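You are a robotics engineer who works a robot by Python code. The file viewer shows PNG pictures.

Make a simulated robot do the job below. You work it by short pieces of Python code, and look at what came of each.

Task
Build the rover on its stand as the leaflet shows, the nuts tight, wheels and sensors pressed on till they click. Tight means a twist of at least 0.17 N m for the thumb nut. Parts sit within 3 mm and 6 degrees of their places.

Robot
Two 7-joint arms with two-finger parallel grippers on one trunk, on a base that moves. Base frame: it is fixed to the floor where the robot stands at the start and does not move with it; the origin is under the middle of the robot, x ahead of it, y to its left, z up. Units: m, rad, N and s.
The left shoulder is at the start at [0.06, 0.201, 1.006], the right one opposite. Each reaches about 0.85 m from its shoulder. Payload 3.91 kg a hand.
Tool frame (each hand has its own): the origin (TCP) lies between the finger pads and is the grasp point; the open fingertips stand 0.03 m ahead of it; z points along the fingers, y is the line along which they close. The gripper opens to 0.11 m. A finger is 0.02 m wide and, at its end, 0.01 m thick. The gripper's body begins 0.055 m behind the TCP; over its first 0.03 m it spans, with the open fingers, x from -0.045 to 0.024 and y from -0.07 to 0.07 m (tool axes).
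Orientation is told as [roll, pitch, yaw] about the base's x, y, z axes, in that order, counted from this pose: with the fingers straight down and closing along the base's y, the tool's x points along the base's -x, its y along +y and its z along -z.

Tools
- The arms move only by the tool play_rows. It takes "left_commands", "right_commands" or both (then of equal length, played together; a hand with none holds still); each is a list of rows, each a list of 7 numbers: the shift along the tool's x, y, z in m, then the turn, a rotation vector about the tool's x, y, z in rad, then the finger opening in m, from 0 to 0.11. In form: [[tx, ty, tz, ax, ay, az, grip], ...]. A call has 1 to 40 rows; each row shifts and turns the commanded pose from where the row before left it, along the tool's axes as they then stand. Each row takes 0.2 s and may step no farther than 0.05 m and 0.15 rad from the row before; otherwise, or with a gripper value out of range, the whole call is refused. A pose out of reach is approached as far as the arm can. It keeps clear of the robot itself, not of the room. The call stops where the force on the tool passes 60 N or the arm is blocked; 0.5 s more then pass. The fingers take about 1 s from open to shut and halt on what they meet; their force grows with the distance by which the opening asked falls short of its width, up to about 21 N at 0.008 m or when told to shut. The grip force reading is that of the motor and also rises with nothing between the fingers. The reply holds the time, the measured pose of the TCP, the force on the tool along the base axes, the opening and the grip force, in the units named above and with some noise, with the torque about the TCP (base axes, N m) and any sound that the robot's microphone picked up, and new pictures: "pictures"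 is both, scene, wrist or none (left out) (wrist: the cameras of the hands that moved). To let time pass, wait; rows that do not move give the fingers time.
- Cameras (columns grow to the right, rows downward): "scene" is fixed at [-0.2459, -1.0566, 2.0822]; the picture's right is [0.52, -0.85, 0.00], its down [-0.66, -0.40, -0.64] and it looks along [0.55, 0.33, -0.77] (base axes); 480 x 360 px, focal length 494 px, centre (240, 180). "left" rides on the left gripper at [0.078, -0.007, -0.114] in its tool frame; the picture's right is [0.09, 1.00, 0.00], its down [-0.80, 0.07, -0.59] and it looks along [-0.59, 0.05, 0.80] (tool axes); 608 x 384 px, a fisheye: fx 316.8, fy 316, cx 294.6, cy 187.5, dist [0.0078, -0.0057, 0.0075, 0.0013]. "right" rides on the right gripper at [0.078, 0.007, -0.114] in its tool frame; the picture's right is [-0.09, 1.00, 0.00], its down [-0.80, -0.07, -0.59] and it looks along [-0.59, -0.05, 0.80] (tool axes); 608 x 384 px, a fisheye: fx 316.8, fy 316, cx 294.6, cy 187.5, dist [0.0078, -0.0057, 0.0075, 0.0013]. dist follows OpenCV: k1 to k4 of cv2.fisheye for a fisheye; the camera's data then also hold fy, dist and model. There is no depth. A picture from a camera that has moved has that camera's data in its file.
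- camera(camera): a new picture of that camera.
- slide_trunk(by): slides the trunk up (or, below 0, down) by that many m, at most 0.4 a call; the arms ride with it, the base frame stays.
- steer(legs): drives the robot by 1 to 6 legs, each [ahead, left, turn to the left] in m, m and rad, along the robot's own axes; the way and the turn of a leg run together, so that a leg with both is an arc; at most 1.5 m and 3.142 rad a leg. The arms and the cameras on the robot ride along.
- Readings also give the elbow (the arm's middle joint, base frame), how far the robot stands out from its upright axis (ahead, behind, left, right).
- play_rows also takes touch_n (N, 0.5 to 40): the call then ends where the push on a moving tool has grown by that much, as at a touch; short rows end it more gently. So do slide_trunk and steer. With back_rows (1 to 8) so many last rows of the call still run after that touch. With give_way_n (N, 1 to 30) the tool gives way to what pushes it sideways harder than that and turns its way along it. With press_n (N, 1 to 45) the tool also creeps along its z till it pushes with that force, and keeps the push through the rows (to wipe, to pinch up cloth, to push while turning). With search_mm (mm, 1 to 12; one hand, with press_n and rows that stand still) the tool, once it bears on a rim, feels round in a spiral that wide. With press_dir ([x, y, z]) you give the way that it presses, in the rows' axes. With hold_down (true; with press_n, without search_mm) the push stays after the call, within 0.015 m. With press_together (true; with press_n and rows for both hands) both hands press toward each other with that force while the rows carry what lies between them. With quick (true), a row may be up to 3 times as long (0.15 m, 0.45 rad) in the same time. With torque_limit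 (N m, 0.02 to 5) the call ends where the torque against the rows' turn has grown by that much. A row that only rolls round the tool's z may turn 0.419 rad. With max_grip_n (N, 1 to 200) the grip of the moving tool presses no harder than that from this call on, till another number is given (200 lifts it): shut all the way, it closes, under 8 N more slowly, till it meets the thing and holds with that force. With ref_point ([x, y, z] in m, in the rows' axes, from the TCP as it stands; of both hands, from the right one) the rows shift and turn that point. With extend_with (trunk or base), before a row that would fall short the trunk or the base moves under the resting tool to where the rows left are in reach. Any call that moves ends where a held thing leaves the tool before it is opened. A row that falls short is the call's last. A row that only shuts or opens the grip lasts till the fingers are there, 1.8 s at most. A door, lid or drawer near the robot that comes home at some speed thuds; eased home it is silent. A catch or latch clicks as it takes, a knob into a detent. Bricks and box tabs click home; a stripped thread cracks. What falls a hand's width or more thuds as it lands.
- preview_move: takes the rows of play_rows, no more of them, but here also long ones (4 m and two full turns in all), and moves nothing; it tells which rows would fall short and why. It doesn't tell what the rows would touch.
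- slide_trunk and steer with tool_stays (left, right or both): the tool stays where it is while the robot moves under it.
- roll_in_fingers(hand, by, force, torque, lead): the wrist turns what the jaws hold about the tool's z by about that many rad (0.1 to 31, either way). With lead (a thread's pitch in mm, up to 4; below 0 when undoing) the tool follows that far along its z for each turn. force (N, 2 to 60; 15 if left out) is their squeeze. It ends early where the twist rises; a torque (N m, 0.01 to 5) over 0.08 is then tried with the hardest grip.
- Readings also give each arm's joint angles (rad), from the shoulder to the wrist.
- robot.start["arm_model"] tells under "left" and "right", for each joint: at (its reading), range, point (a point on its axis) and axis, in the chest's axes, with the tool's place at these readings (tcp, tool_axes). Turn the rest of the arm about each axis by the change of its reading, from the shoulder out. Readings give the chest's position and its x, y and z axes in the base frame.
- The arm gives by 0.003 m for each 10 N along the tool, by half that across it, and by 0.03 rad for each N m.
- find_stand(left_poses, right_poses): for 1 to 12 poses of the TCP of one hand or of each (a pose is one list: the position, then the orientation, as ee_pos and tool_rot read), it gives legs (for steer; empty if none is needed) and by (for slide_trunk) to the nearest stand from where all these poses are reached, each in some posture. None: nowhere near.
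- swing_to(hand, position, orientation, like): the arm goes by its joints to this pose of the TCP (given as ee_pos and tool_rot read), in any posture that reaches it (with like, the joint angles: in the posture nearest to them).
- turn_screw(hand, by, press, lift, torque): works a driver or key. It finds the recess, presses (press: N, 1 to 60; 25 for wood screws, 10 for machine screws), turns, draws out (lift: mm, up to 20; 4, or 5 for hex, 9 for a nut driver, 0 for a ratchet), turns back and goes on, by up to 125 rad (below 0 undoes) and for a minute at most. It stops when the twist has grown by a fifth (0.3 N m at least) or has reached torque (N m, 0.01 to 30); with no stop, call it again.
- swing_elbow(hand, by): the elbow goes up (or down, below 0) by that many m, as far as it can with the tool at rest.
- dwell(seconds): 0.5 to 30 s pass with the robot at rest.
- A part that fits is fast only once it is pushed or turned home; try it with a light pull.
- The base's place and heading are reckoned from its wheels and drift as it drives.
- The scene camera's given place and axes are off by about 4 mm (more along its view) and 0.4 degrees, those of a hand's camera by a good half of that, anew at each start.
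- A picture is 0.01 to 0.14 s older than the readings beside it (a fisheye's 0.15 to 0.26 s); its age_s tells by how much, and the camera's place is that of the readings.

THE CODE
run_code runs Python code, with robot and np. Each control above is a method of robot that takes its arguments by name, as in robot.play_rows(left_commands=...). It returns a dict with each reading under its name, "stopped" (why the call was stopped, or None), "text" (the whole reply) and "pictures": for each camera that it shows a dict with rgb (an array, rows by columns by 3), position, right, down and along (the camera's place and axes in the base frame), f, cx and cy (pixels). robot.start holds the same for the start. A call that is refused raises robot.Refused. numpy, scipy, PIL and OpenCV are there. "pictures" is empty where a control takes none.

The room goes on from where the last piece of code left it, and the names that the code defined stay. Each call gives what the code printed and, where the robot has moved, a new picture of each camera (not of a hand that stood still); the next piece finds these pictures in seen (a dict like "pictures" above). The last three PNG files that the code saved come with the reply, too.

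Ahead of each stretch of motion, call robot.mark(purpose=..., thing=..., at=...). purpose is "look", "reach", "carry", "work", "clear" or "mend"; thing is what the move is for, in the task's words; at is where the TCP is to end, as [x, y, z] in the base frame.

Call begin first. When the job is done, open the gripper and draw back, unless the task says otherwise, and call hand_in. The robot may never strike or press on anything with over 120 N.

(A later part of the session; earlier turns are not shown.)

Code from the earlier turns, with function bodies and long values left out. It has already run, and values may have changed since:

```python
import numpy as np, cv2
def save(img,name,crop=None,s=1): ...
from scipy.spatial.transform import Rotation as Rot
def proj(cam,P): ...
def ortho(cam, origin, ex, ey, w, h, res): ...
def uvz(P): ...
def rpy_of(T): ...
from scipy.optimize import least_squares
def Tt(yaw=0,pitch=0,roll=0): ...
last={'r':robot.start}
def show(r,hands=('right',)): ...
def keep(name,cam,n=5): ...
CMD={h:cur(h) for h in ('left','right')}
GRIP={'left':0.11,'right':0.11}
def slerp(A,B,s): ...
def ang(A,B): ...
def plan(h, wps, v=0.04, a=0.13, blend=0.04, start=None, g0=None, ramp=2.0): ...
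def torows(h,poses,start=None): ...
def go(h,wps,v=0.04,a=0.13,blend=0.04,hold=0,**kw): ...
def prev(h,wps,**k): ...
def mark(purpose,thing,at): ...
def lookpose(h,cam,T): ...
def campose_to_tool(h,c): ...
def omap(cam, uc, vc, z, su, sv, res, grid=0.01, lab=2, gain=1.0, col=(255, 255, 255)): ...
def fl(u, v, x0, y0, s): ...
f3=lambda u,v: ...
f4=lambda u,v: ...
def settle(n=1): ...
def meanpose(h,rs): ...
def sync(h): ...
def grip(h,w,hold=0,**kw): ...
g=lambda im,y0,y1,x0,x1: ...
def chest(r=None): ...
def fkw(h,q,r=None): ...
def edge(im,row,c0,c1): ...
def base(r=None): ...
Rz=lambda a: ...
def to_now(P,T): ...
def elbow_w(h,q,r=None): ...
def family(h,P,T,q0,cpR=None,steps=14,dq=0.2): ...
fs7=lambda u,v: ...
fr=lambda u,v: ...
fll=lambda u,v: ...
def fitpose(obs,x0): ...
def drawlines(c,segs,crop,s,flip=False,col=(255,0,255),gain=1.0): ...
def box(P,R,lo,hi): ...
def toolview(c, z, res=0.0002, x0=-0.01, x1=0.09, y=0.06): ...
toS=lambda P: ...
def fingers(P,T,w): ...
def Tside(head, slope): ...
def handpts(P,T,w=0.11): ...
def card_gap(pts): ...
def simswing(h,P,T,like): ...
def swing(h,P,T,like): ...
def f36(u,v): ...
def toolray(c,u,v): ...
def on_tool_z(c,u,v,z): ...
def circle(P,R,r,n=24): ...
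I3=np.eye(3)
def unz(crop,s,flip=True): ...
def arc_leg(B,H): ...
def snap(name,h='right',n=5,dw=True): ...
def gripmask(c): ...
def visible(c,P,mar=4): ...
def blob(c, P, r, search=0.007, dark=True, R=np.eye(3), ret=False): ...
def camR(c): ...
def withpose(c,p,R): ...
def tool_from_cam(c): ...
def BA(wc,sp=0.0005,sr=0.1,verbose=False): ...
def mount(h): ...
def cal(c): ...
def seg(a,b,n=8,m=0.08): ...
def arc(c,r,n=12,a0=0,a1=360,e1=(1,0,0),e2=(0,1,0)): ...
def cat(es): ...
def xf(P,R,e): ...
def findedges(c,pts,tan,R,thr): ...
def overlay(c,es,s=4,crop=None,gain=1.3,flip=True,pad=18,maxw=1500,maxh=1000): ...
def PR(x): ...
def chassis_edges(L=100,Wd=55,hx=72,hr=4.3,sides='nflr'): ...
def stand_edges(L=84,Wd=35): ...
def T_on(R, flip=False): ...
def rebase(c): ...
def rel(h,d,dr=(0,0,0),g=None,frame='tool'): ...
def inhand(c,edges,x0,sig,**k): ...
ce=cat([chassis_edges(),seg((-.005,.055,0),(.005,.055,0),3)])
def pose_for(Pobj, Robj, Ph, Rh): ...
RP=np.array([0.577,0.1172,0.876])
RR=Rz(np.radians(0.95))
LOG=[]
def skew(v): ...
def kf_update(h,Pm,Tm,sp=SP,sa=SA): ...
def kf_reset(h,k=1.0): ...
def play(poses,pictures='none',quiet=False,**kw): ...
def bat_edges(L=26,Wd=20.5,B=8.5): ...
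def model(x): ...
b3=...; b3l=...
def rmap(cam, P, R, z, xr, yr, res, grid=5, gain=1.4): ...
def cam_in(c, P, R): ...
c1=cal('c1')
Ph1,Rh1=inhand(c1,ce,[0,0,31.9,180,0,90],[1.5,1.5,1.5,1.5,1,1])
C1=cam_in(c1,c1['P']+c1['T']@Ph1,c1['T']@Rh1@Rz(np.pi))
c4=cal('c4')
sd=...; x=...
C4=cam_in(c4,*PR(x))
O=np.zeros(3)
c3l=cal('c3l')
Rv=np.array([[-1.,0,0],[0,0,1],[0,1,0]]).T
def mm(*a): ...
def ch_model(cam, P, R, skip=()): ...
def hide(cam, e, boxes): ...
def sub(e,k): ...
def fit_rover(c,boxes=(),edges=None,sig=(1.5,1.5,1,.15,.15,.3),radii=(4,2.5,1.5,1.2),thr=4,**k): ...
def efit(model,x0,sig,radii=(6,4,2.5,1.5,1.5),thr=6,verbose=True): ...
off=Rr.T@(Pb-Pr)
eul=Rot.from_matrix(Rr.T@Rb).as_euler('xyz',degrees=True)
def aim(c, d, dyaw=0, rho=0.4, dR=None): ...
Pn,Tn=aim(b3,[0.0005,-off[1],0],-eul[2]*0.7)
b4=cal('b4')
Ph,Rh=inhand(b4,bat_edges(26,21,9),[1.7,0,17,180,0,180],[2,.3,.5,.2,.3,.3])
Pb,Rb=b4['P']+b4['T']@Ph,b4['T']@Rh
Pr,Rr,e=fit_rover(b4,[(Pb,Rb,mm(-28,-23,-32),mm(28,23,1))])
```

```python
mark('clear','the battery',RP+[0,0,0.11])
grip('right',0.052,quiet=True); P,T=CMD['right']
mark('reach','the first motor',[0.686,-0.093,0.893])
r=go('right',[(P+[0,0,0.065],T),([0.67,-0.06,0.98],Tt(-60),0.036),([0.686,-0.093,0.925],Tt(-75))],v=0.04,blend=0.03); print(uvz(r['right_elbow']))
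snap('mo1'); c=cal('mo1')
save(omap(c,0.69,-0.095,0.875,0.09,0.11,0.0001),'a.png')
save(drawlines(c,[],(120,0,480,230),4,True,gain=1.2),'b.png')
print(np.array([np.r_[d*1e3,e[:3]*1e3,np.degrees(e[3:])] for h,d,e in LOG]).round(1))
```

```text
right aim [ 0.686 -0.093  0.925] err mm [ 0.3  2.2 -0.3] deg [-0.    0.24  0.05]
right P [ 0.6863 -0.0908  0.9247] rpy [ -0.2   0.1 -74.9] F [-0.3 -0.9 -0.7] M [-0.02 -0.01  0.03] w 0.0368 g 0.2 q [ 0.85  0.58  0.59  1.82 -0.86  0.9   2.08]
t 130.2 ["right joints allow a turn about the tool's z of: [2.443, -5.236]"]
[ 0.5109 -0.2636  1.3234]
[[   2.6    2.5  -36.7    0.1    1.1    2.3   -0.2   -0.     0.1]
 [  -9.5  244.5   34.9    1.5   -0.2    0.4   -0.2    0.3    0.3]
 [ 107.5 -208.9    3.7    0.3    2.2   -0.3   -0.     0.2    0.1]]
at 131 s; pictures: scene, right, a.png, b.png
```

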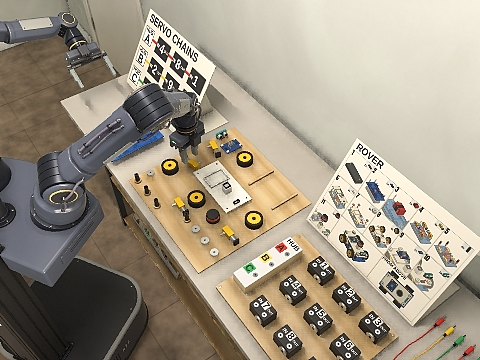

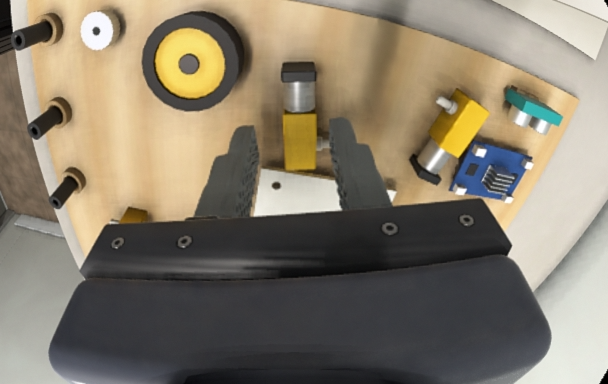

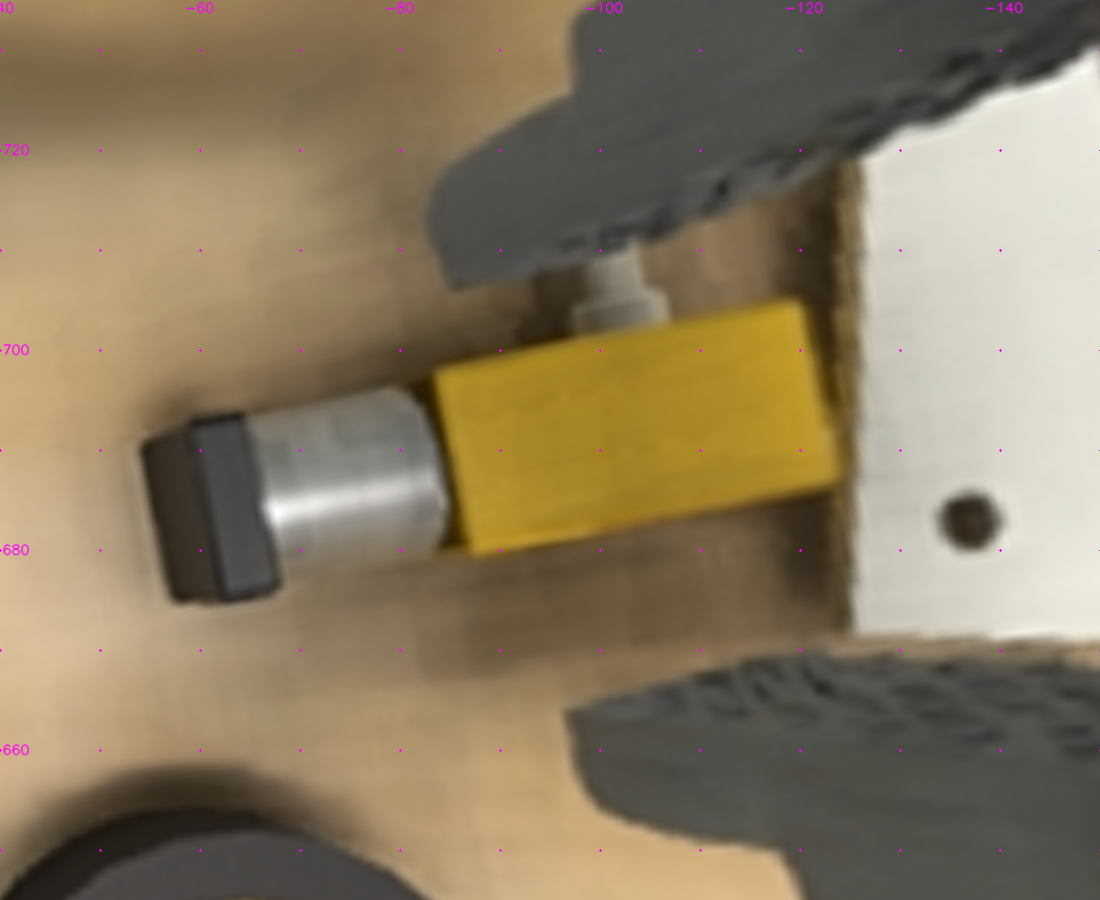

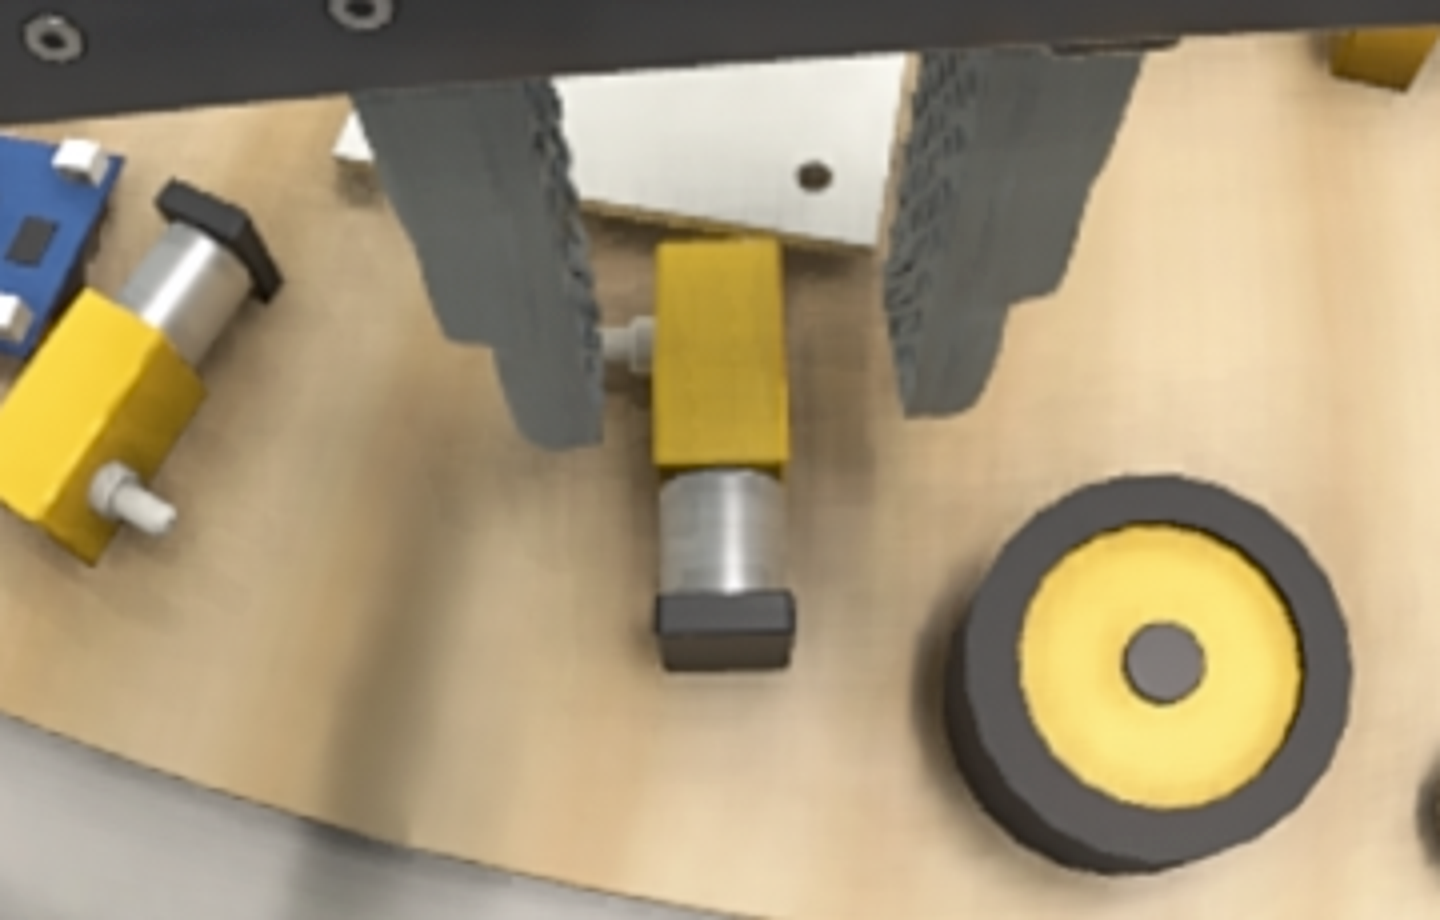

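```python
def motor_model(cam,P,R,L=31.2,Wd=9.4,G=37,H=22,cap=5.5):
    cp=R.T@(cam['position']-P)*1e3; es=[]; g0=L-G
    for sy in (1,-1):
        es.append(seg(mm(g0,sy*Wd,0),mm(L,sy*Wd,0),12)); es.append(seg(mm(-L,sy*Wd,0),mm(-L+cap,sy*Wd,0),2,.3))
        if sy*cp[1]>Wd+15: es.append(seg(mm(g0,sy*Wd,-H),mm(L,sy*Wd,-H),8))
    for xx in (L,g0,-L+cap,-L): es.append(seg(mm(xx,-Wd,0),mm(xx,Wd,0),7,.12))
    if cp[0]>L+10: es.append(seg(mm(L,-Wd,-H),mm(L,Wd,-H),6,.15))
    if cp[0]<-L-10: es.append(seg(mm(-L,-Wd,-H),mm(-L,Wd,-H),6,.15))
    return cat(es)
c=cal('mo1'); n2=cal('n2')
def model(x):
    P,R=PR([x[0],x[1],x[2],0,0,x[3]]); P2,R2=PR([x[9],x[10],x[2],0,0,x[11]])
    return [(c,xf(P,R,motor_model(c,P,R,*x[4:9]))),(n2,xf(P2,R2,motor_model(n2,P2,R2,*x[4:9])))]
x,sd=efit(model,[690,-91,875,-78.5,31.2,9.4,37,22,5.5,630,-401,90],[2,2,1.5,2,1,.5,1,1,1,4,4,4],radii=(4,2.5,1.5,1.2)); print(x,sd)
save(overlay(c,[model(x)[0][1]],7),'a.png'); save(overlay(n2,[model(x)[1][1]],10),'b.png')
```

```text
edges 131 of 132 median px 0.16 inliers 0.96
[ 689.8597  -91.1276  875.8048  -78.7255   30.9185    9.4187   37.2631   22.0448    5.5622  631.2285 -401.5501   89.8091] [0.1311 0.5178 1.1469 0.2228 0.2169 0.0886 0.2938 0.4845 0.1916 0.3068 0.9419 0.4488]
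at 131 s; pictures: a.png, b.png
```

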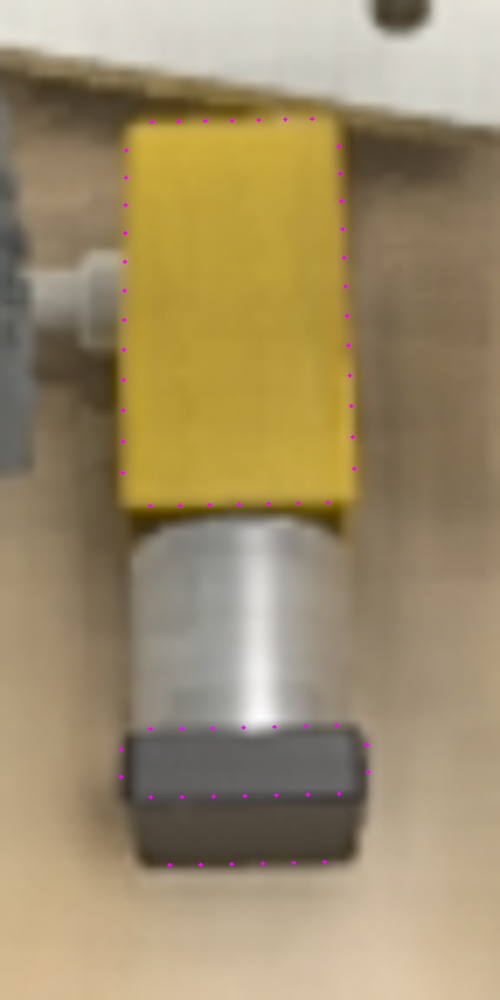

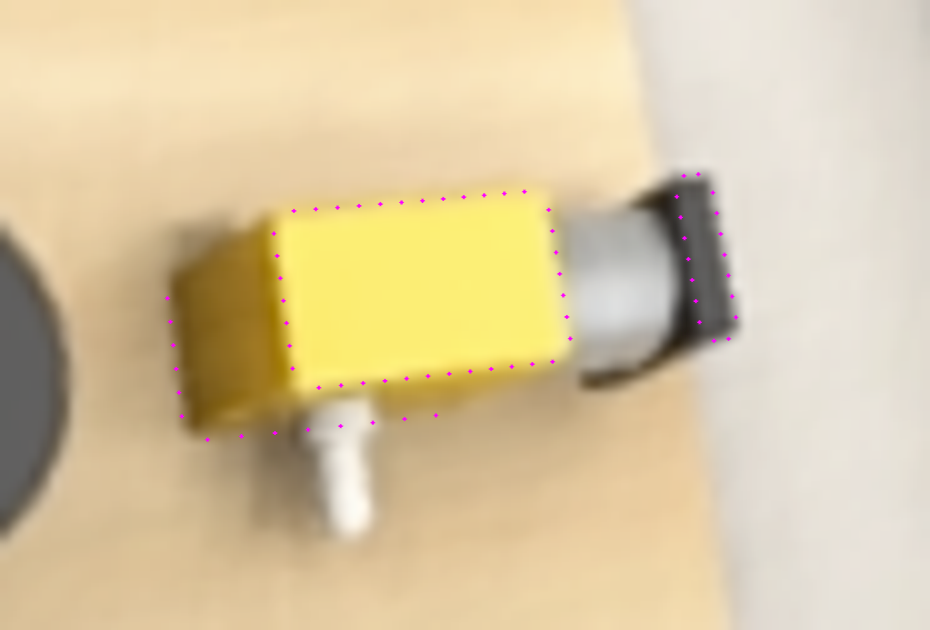

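```python
MD=dict(L=31.0,Wd=9.4,G=37.2,H=22,cap=5.5)
def fit_motor(c,P,yaw,sig=(3,3,0.7,3),radii=(6,4,2.5,1.5,1.2)):
    def model(x):
        P_,R_=PR([x[0],x[1],x[2],0,0,x[3]]); return [(c,xf(P_,R_,motor_model(c,P0_,R0_,**MD)))]
    P0_,R0_=np.array(P),Rz(np.radians(yaw))
    x,sd=efit(model,np.r_[np.array(P)*1e3,yaw],sig,radii=radii); print('motor',x.round(2),sd.round(2)); return x[:3]*1e-3,x[3],model(x)[0][1]
def yaw_of(T): return np.degrees(rpy_of(T))[2]
def held_motor(c,P,R,sig=(1.5,.3,1,.3,.7,.5)):
    e=motor_model(c,c['P']+c['T']@P,c['T']@R,**MD)
    eu=Rot.from_matrix(R).as_euler('xyz',degrees=True)
    return inhand(c,e,np.r_[P*1e3,eu],sig,radii=(3,2,1.2,1.2)),e
def take_motor(Pm,ym,hy):
    # Pm: middle of the motor's top, ym: its heading, hy: the hand's yaw
    Rm=Rz(np.radians(ym)); Pg=Pm+Rm@mm(-6.5,0,20); Tg=Tt(hy)
    go('right',[(Pg+[0,0,0.013],Tg,0.03),(Pg,Tg)],v=0.012,blend=0.005,quiet=True)
    snap('t',n=3); c=cal('t'); P2,y2,e=fit_motor(c,Pm,ym,sig=(2,2,1,1),radii=(4,2,1.2))
    loc=c['T'].T@(P2-c['P']); print('motor in tool',(loc*1e3).round(1))
    if np.linalg.norm((P2-Pm)[:2])>0.004: print('motor is not where it was'); return None
    grip('right',0.0); return np.array([loc[0],0,loc[2]]),Tg.T@Rm
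def motor_target(sx,sy,z=22.0): return RP+RR@mm(sx*39.0,sy*42.7,z),RR@Rz(0 if sx>0 else np.pi)
def motor_check(name,H,sx,sy,boxes=(),pic=True):
    snap(name); snap(name+'l','left',dw=False); c=cal(name)
    (Ph,Rh),e=held_motor(c,*H); Pm,Rm=c['P']+c['T']@Ph,c['T']@Rh
    Pr,Rr,er=fit_rover(c,[(Pm,Rm,mm(-33,-11,-24),mm(33,11,1)),(Pm,Rm,mm(13,-25,-17),mm(26,25,-5)),(RP,RR,mm(-27.5,-22.5,0),mm(27.5,22.5,29.5))]+list(boxes))
    d=Rr.T@(Pm-Pr)-mm(sx*39.0,sy*42.7,22); eu=Rot.from_matrix(Rr.T@Rm@Rz(0 if sx>0 else np.pi)).as_euler('xyz',degrees=True)
    print('motor off its place by',(d*1e3).round(2),eu.round(2))
    if pic:
        save(overlay(c,[er,xf(Pm,Rm,e)],4.5,crop=(130,0,470,220)),'a.png')
        save(rmap(cam_in(cal(name+'l'),RP,RR),O,Rv,sy*54,(-100,0) if sx>0 else (0,100),(-8,55),0.085),'c.png')
    return c,(Ph,Rh),d,eu
Pm,ym,e=fit_motor(c,mm(689.9,-91.1,875.5),-78.7)
H=take_motor(Pm,ym,ym)
if H:
    Pt,Rt=motor_target(1,1,22+23); Pp,Tp=pose_for(Pt,Rt,*H); mark('carry','the first motor',Pp-[0,0,0.023])
    P,T=CMD['right']
    go('right',[(P+[0,0,0.09],Tt(ym+10)),(Pp+[0,0,0.045],Tp),(Pp,Tp)],v=0.035,blend=0.03)
    c,H,d,eu=motor_check('p1',H,1,1)
```

```text
edges 62 of 62 median px 0.28 inliers 0.95
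motor [689.87 -91.2  875.6  -78.74] [0.09 0.19 0.43 0.22]
edges 55 of 62 median px 0.24 inliers 0.93
motor [689.87 -91.13 875.29 -78.81] [0.07 0.25 0.55 0.21]
motor in tool [-6.6  0.  19.2]
right aim [ 0.6886 -0.0847  0.8952] err mm [ 0.2  0.7 -0.5] deg [0.11 0.02 0.15]
right P [ 0.6888 -0.0841  0.8947] rpy [  0.    0.1 -78.6] F [-0.2 -0.4 -0.3] M [0.05 0.03 0.02] w 0.0177 g 21.1 q [ 0.8   0.65  0.53  1.82 -0.92  0.84  2.19]
t 133.6 ["right joints allow a turn about the tool's z of: [2.443, -5.411]"]
right aim [0.6087 0.1604 0.9402] err mm [-0.8  1.  -1. ] deg [0.06 0.06 0.08]
right P [0.6078 0.1615 0.9392] rpy [0.1 0.1 1. ] F [ 1.4 -0.5 -1.3] M [-0.01  0.01  0.  ] w 0.0177 g 21.8 q [ 0.32  0.92  0.79  1.69 -1.08  1.16  1.48]
t 137.0 ["right joints allow a turn about the tool's z of: [3.142, -4.538]"]
edges 26 of 62 median px 0.2 inliers 0.88
in hand [ -7.04  -0.12  19.17 180.     0.05 180.1 ] [0.28 0.18 0.66 0.3  0.4  0.31]
edges 82 of 140 median px 0.29 inliers 0.9
rover seen at [575.53 116.8  874.9   -0.02  -0.13   0.57] +- [0.1  0.12 0.26 0.14 0.12 0.09]
motor off its place by [ 0.92  1.55 22.94] [0.06 0.11 0.37]
at 138 s; pictures: scene, right, a.png, c.png
```

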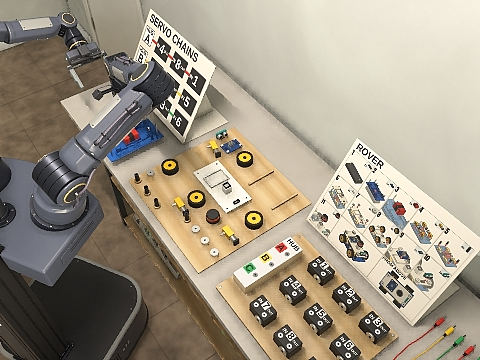

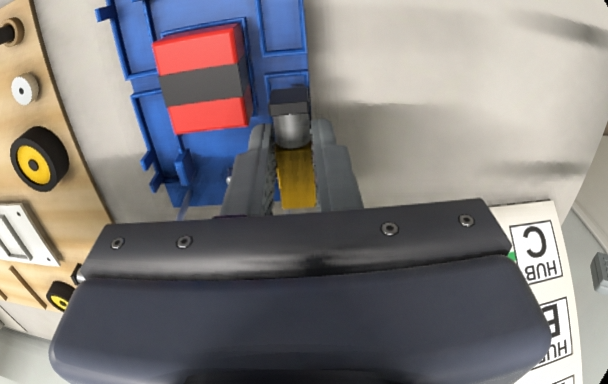

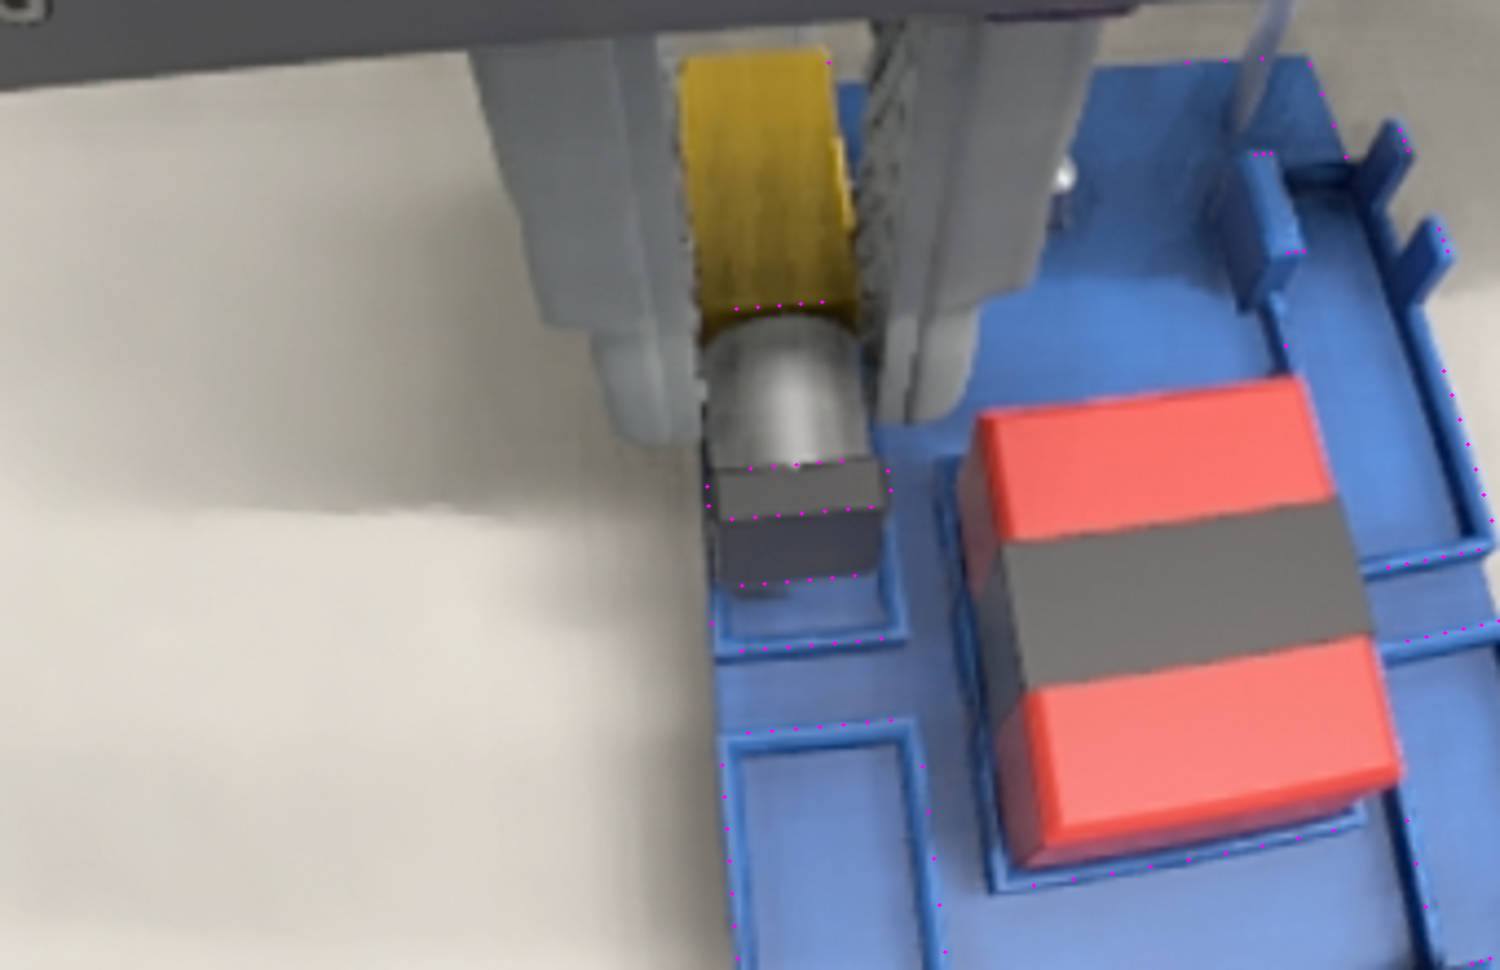

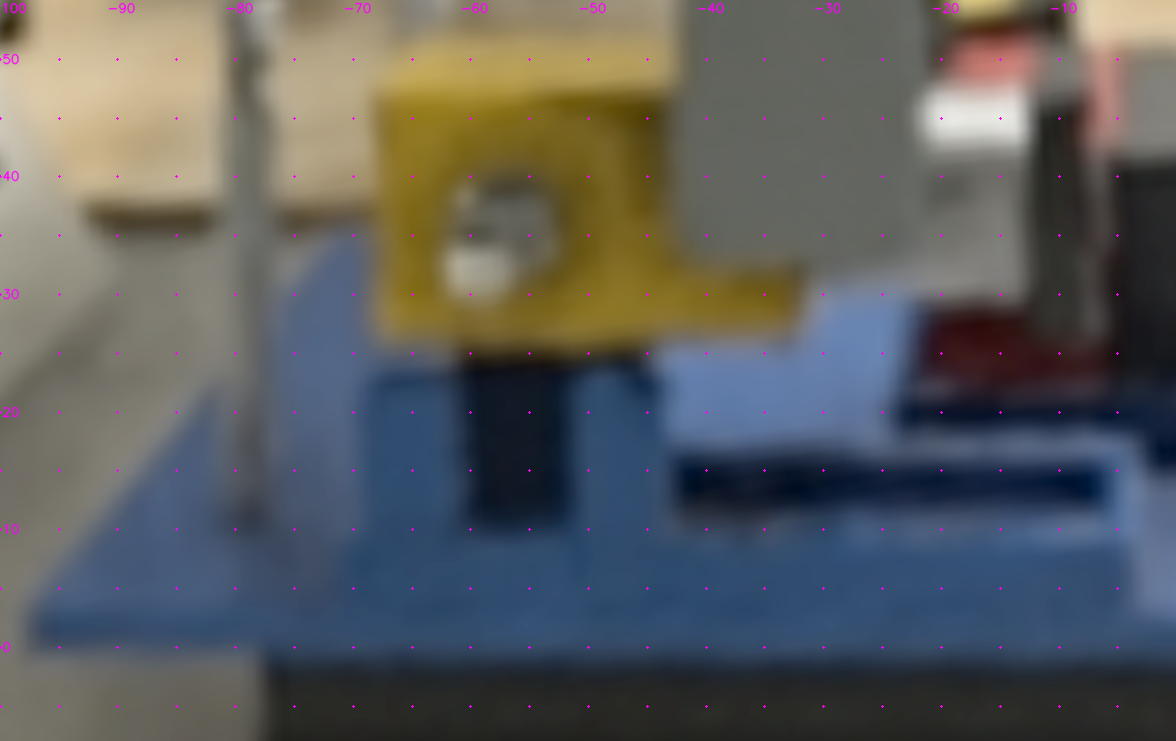

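```python
def lower(c,d,dyaw,depth,touch=8,v=0.004,first=0.002):
    Pn,Tn=aim(c,RR@np.array([-d[0],-d[1],0]),-dyaw*0.7)
    return go('right',[(Pn+[0,0,-first],Tn),(Pn+[0,0,-depth],Tn)],v=v,blend=0.0008,touch_n=touch)
r=lower(c,d,eu[2],d[2]+0.003)
c,H,d,eu=motor_check('p2',H,1,1)
```

```text
right aim [0.6072 0.1595 0.9135] err mm [0.1 0.6 4.3] deg [ 0.04 -0.02 -0.13]
right P [0.6073 0.1601 0.9178] rpy [0.1 0.  0.6] F [ 0.9 -1.   6.7] M [-0.07  0.08 -0.04] w 0.0177 g 20.9 q [ 0.32  0.96  0.75  1.7  -1.11  1.12  1.5 ]
t 139.5 ["right joints allow a turn about the tool's z of: [3.142, -4.538]"]
edges 28 of 62 median px 0.25 inliers 0.93
in hand [  -7.27   -0.15   19.36  179.99    0.56 -179.83] [0.28 0.16 0.66 0.3  0.39 0.29]
edges 81 of 161 median px 0.34 inliers 0.79
rover seen at [576.02 116.92 875.51   0.15  -0.04   0.36] +- [0.09 0.1  0.22 0.14 0.13 0.1 ]
motor off its place by [-0.15  0.21  0.48] [-0.11 -0.52  0.09]
at 140 s; pictures: scene, right, a.png, c.png
```

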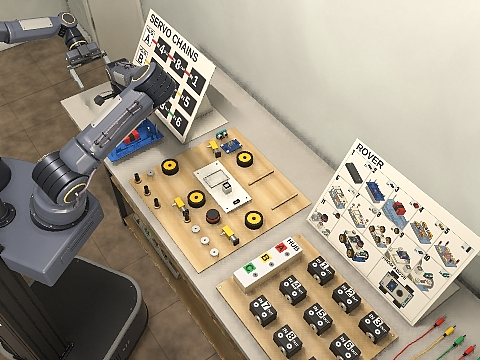

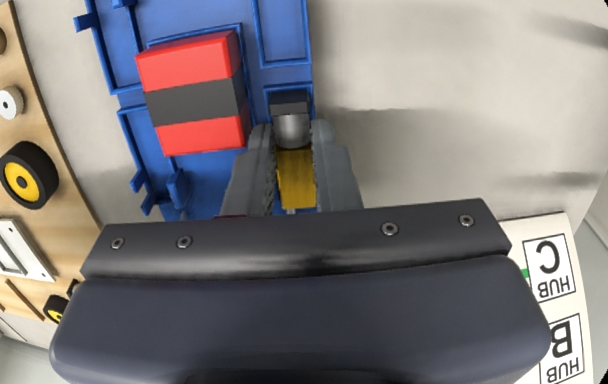

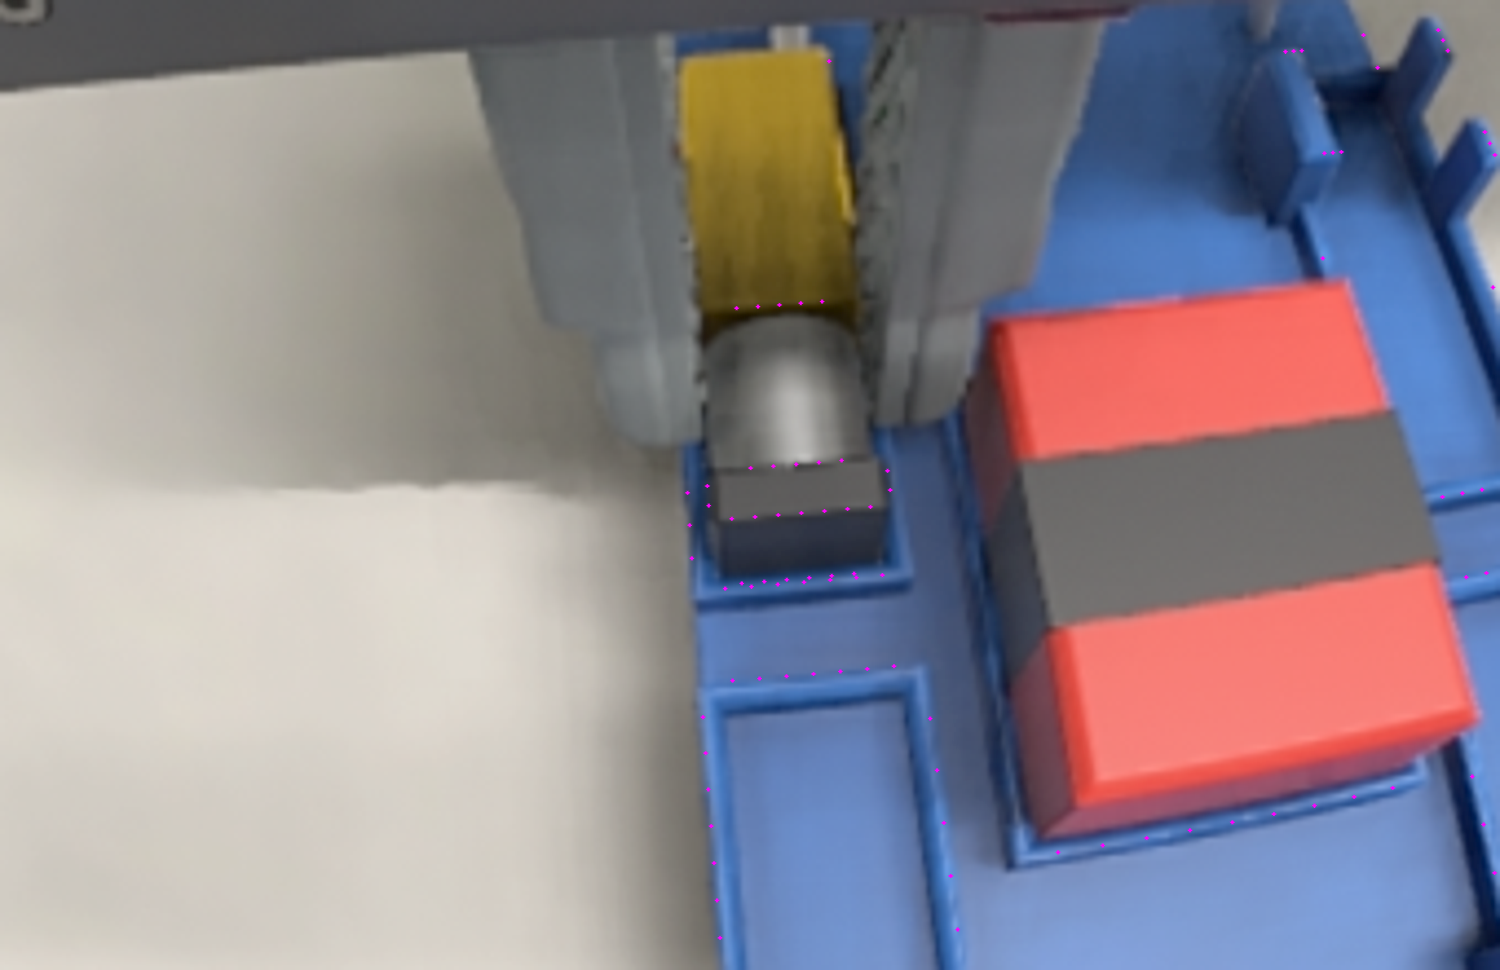

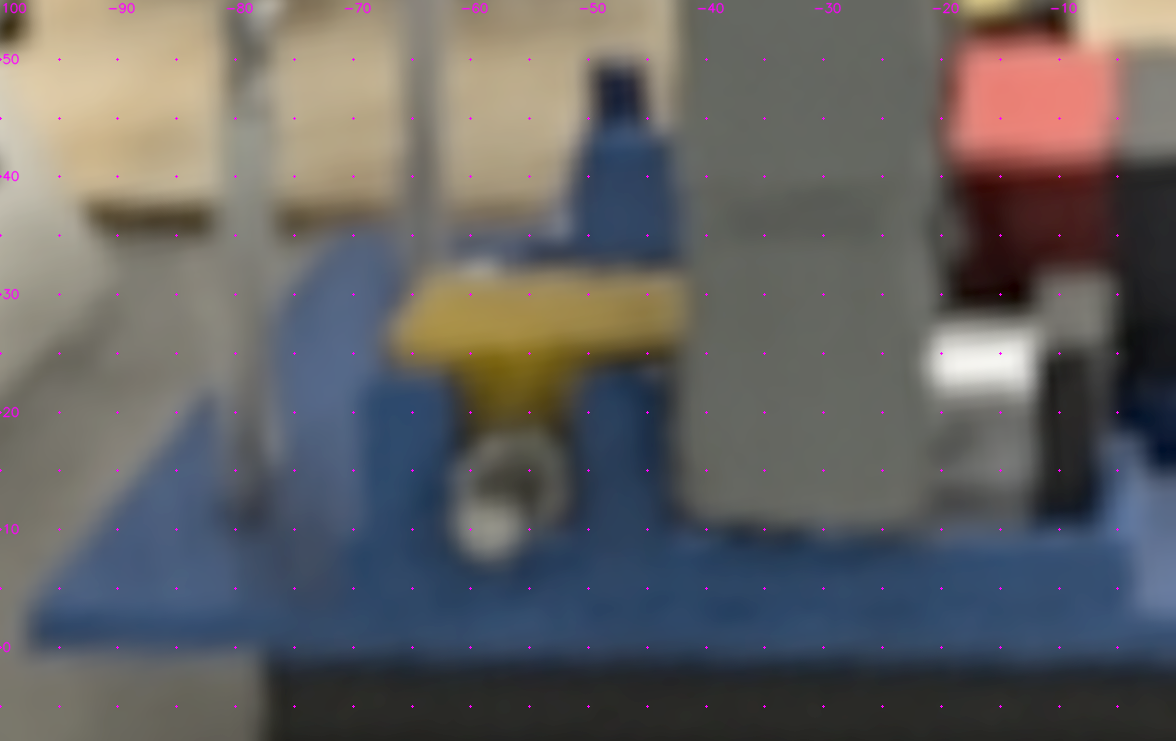

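```python
def release_up(w,thing,up=0.0):
    P,T=CMD['right']; mark('clear',thing,P+[0,0,0.07])
    if up: play({'right':[(P+[0,0,up],T,GRIP['right'])]},quiet=True)
    grip('right',w,quiet=True); return CMD['right']
P,T=release_up(0.022,'the first motor',0.002)
mark('reach','the second motor',[0.571,-0.234,0.895])
r=go('right',[(P+[0,0,0.07],T,0.024),([0.585,-0.17,0.985],Tt(-75),0.036),([0.571,-0.234,0.93],Tt(-90))],v=0.04,blend=0.03); print(uvz(r['right_elbow']))
snap('mo3'); c=cal('mo3')
save(omap(c,0.57,-0.235,0.875,0.09,0.13,0.00012),'a.png')
```

```text
right aim [ 0.571 -0.234  0.93 ] err mm [ 0.4 -0.2  1.1] deg [ 0.34 -0.11  0.1 ]
right P [ 0.5714 -0.2342  0.9311] rpy [  0.1   0.3 -89.9] F [ 0.  -0.6 -0.1] M [ 0.01  0.03 -0.02] w 0.0355 g 0.0 q [ 1.32  0.22  0.52  2.18 -0.63  0.6   1.78]
t 145.5 ["right joints allow a turn about the tool's z of: [1.396, -5.236]"]
[ 0.3953 -0.2738  1.3935]
at 146 s; pictures: scene, right, a.png
```

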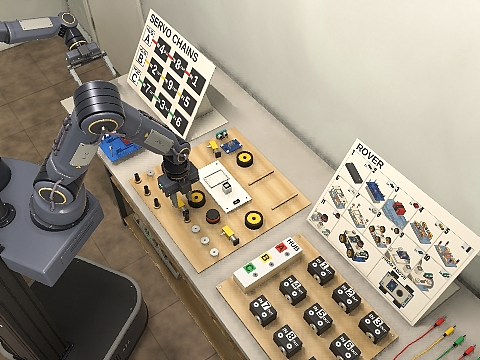

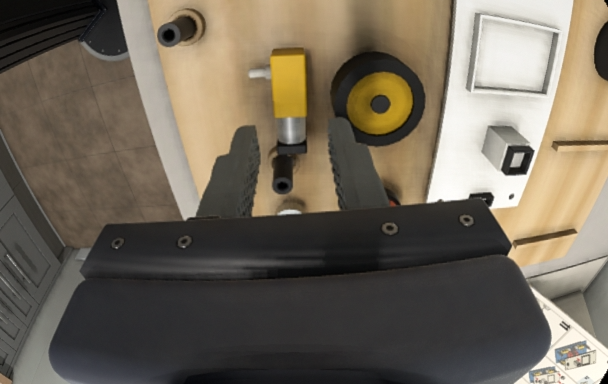

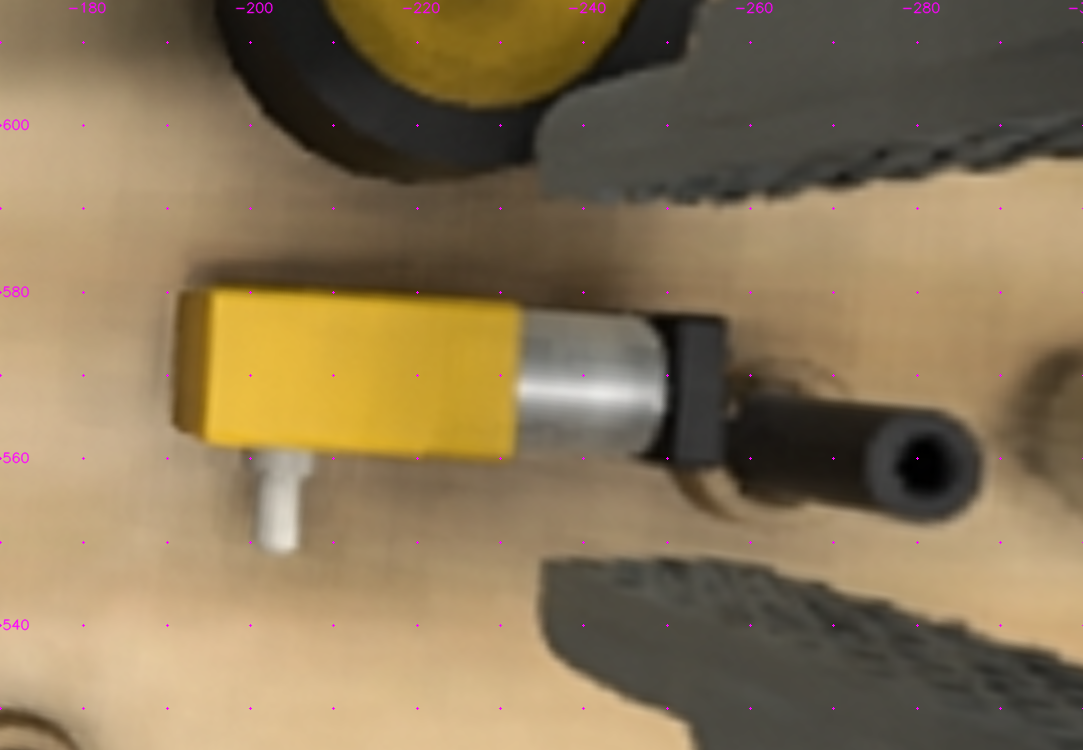

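```python
def take_motor(Pm,ym,hy,w=0.026):
    Rm=Rz(np.radians(ym)); Pg=Pm+Rm@mm(-7,0,19.5); Tg=Tt(hy)
    go('right',[(Pg+[0,0,0.016],Tg,w),(Pg,Tg)],v=0.012,blend=0.005,quiet=True)
    snap('t',n=3); c=cal('t'); P2,y2,e=fit_motor(c,Pm,ym,sig=(2,2,1,1),radii=(4,2,1.2))
    loc=c['T'].T@(P2-c['P']); print('motor in tool',(loc*1e3).round(1),'force',last['r']['right_wrist_force'])
    if np.linalg.norm((P2-Pm)[:2])>0.004: print('motor is not where it was'); return None
    r=grip('right',0.0)
    if not 0.016<r['right_width']<0.021: print('wrong width'); return None
    return np.array([loc[0],0,loc[2]]),Tg.T@Rm
def bring_motor(H,sx,sy,name,thing,via=()):
    Pt,Rt=motor_target(sx,sy,22+23); Pp,Tp=pose_for(Pt+[-0.0008,-0.0007,0],Rt@Rz(np.radians(-0.3)),*H); mark('carry',thing,Pp-[0,0,0.023])
    P,T=CMD['right']
    go('right',[(P+[0,0,0.09],slerp(T,Tp,0.1))]+list(via)+[(Pp+[0,0,0.045],Tp),(Pp,Tp)],v=0.038,blend=0.03)
def mbox(sx,sy): 
    P,R=motor_target(sx,sy); return (P,R,mm(-33,-11,-22),mm(33,11,1))
Pm,ym,e=fit_motor(c,mm(569.5,-226,875.5),87.5)
H=take_motor(Pm,ym,ym-180)
if H:
    bring_motor(H,-1,-1,'p3','the second motor',via=[([0.56,-0.08,0.99],Tt(-45))])
    c,H,d,eu=motor_check('p3',H,-1,-1,[mbox(1,1)])
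```

```text
edges 62 of 62 median px 0.21 inliers 0.97
motor [ 569.51 -225.98  875.     87.16] [0.09 0.15 0.38 0.26]
edges 55 of 62 median px 0.16 inliers 1.0
motor [ 569.17 -226.19  875.4    86.76] [0.08 0.14 0.29 0.19]
motor in tool [ 6.3 -0.7 19.2] force [-0.1, -0.2, -0.6]
right aim [ 0.5693 -0.2329  0.8945] err mm [0.4 0.3 0.3] deg [0.16 0.15 0.01]
right P [ 0.5697 -0.2326  0.8948] rpy [ -0.2   0.2 -92.8] F [0.1 0.2 0.1] M [ 0.01 -0.01 -0.02] w 0.0181 g 21.2 q [ 1.24  0.33  0.42  2.19 -0.78  0.51  1.97]
t 148.8 ["right joints allow a turn about the tool's z of: [2.793, -5.411]"]
right aim [0.5442 0.0732 0.9402] err mm [-0.4  1.6  3.1] deg [ 0.34 -0.05 -0.2 ]
right P [0.5438 0.0749 0.9433] rpy [ 0.3 -0.1  0.5] F [ 0.3  0.4 -0.7] M [-0.01  0.03  0.01] w 0.0181 g 20.2 q [ 0.5   0.7   0.84  2.09 -1.08  1.    1.59]
t 152.6 ["right joints allow a turn about the tool's z of: [3.316, -4.712]"]
edges 41 of 62 median px 0.12 inliers 0.98
in hand [  6.83  -0.11  19.02 180.    -0.45   0.06] [0.15 0.15 0.33 0.3  0.32 0.36]
edges 43 of 113 median px 0.15 inliers 0.65
rover seen at [576.36 117.51 876.93   0.01   0.04   0.91] +- [0.18 0.16 0.31 0.15 0.14 0.12]
motor off its place by [-0.64  0.16 25.34] [ 0.32 -0.54 -0.52]
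at 153 s; pictures: scene, right, a.png, c.png
```

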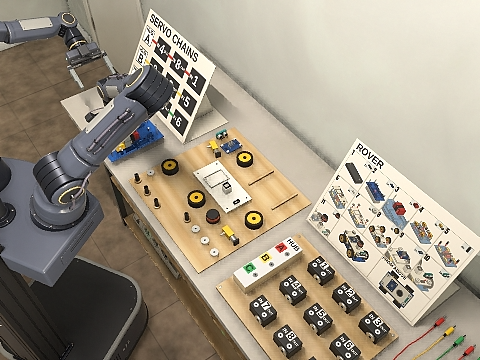

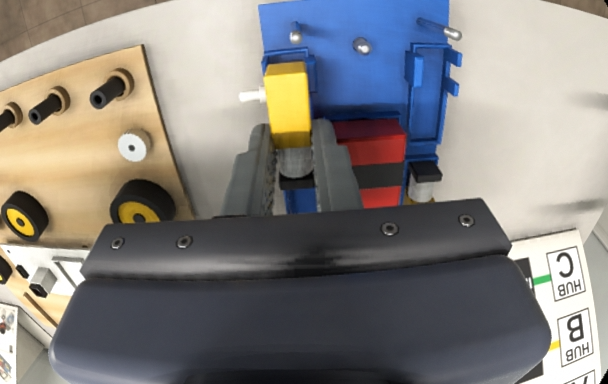

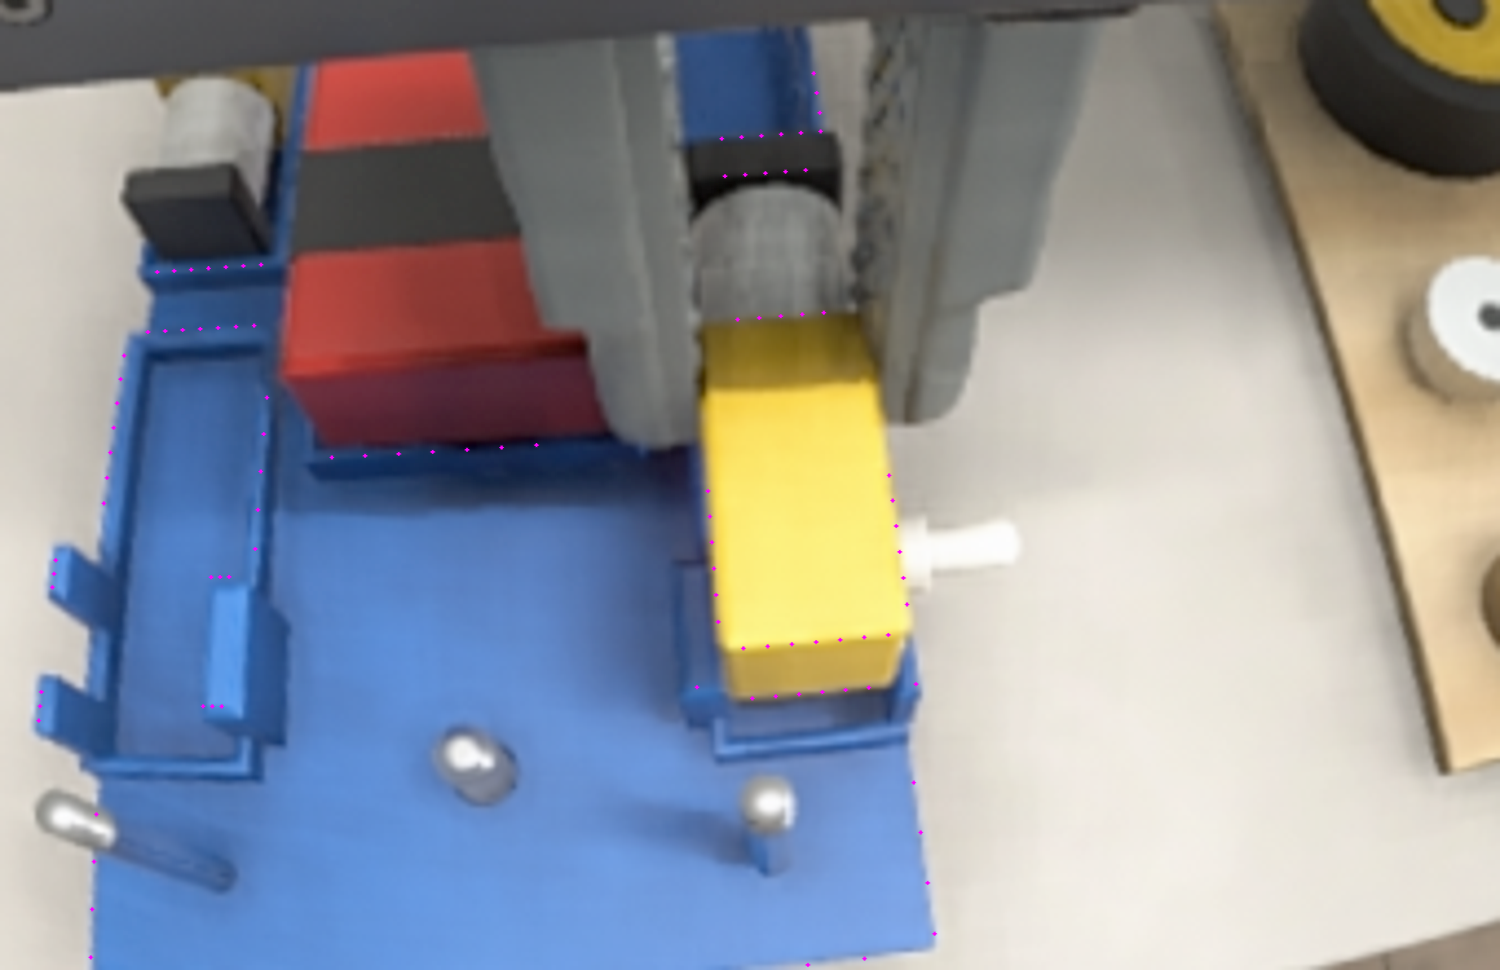

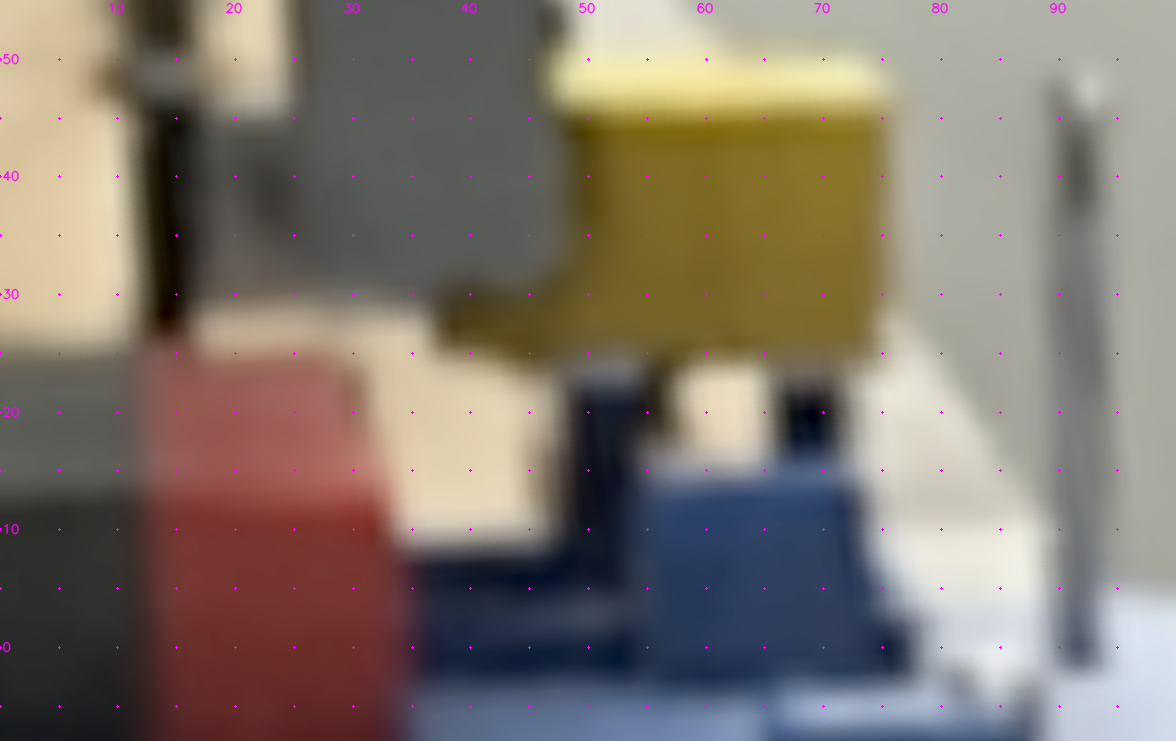

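```python
r=lower(c,d,eu[2],d[2]+0.002)
c,H,d,eu=motor_check('p4',H,-1,-1,[mbox(1,1)])
```

```text
right aim [0.5449 0.0739 0.915 ] err mm [-0.3  1.1  1.9] deg [-0.22  0.25  0.2 ]
right P [0.5446 0.075  0.9169] rpy [0.  0.2 1.1] F [ 0.5 -2.9  4.7] M [-0.17  0.12  0.06] w 0.0181 g 21.3 q [ 0.48  0.76  0.78  2.09 -1.15  0.96  1.62]
t 155.0 ["right joints allow a turn about the tool's z of: [3.316, -4.712]"]
edges 41 of 62 median px 0.2 inliers 0.98
in hand [  7.24  -0.15  18.13 180.     0.35   0.15] [0.16 0.16 0.37 0.3  0.34 0.37]
edges 46 of 127 median px 0.36 inliers 0.74
rover seen at [576.21 116.83 876.3    0.03  -0.07   0.58] +- [0.23 0.19 0.28 0.15 0.13 0.14]
motor off its place by [-0.13  0.93  0.61] [-0.05  0.65  0.32]
at 156 s; pictures: scene, right, a.png, c.png
```

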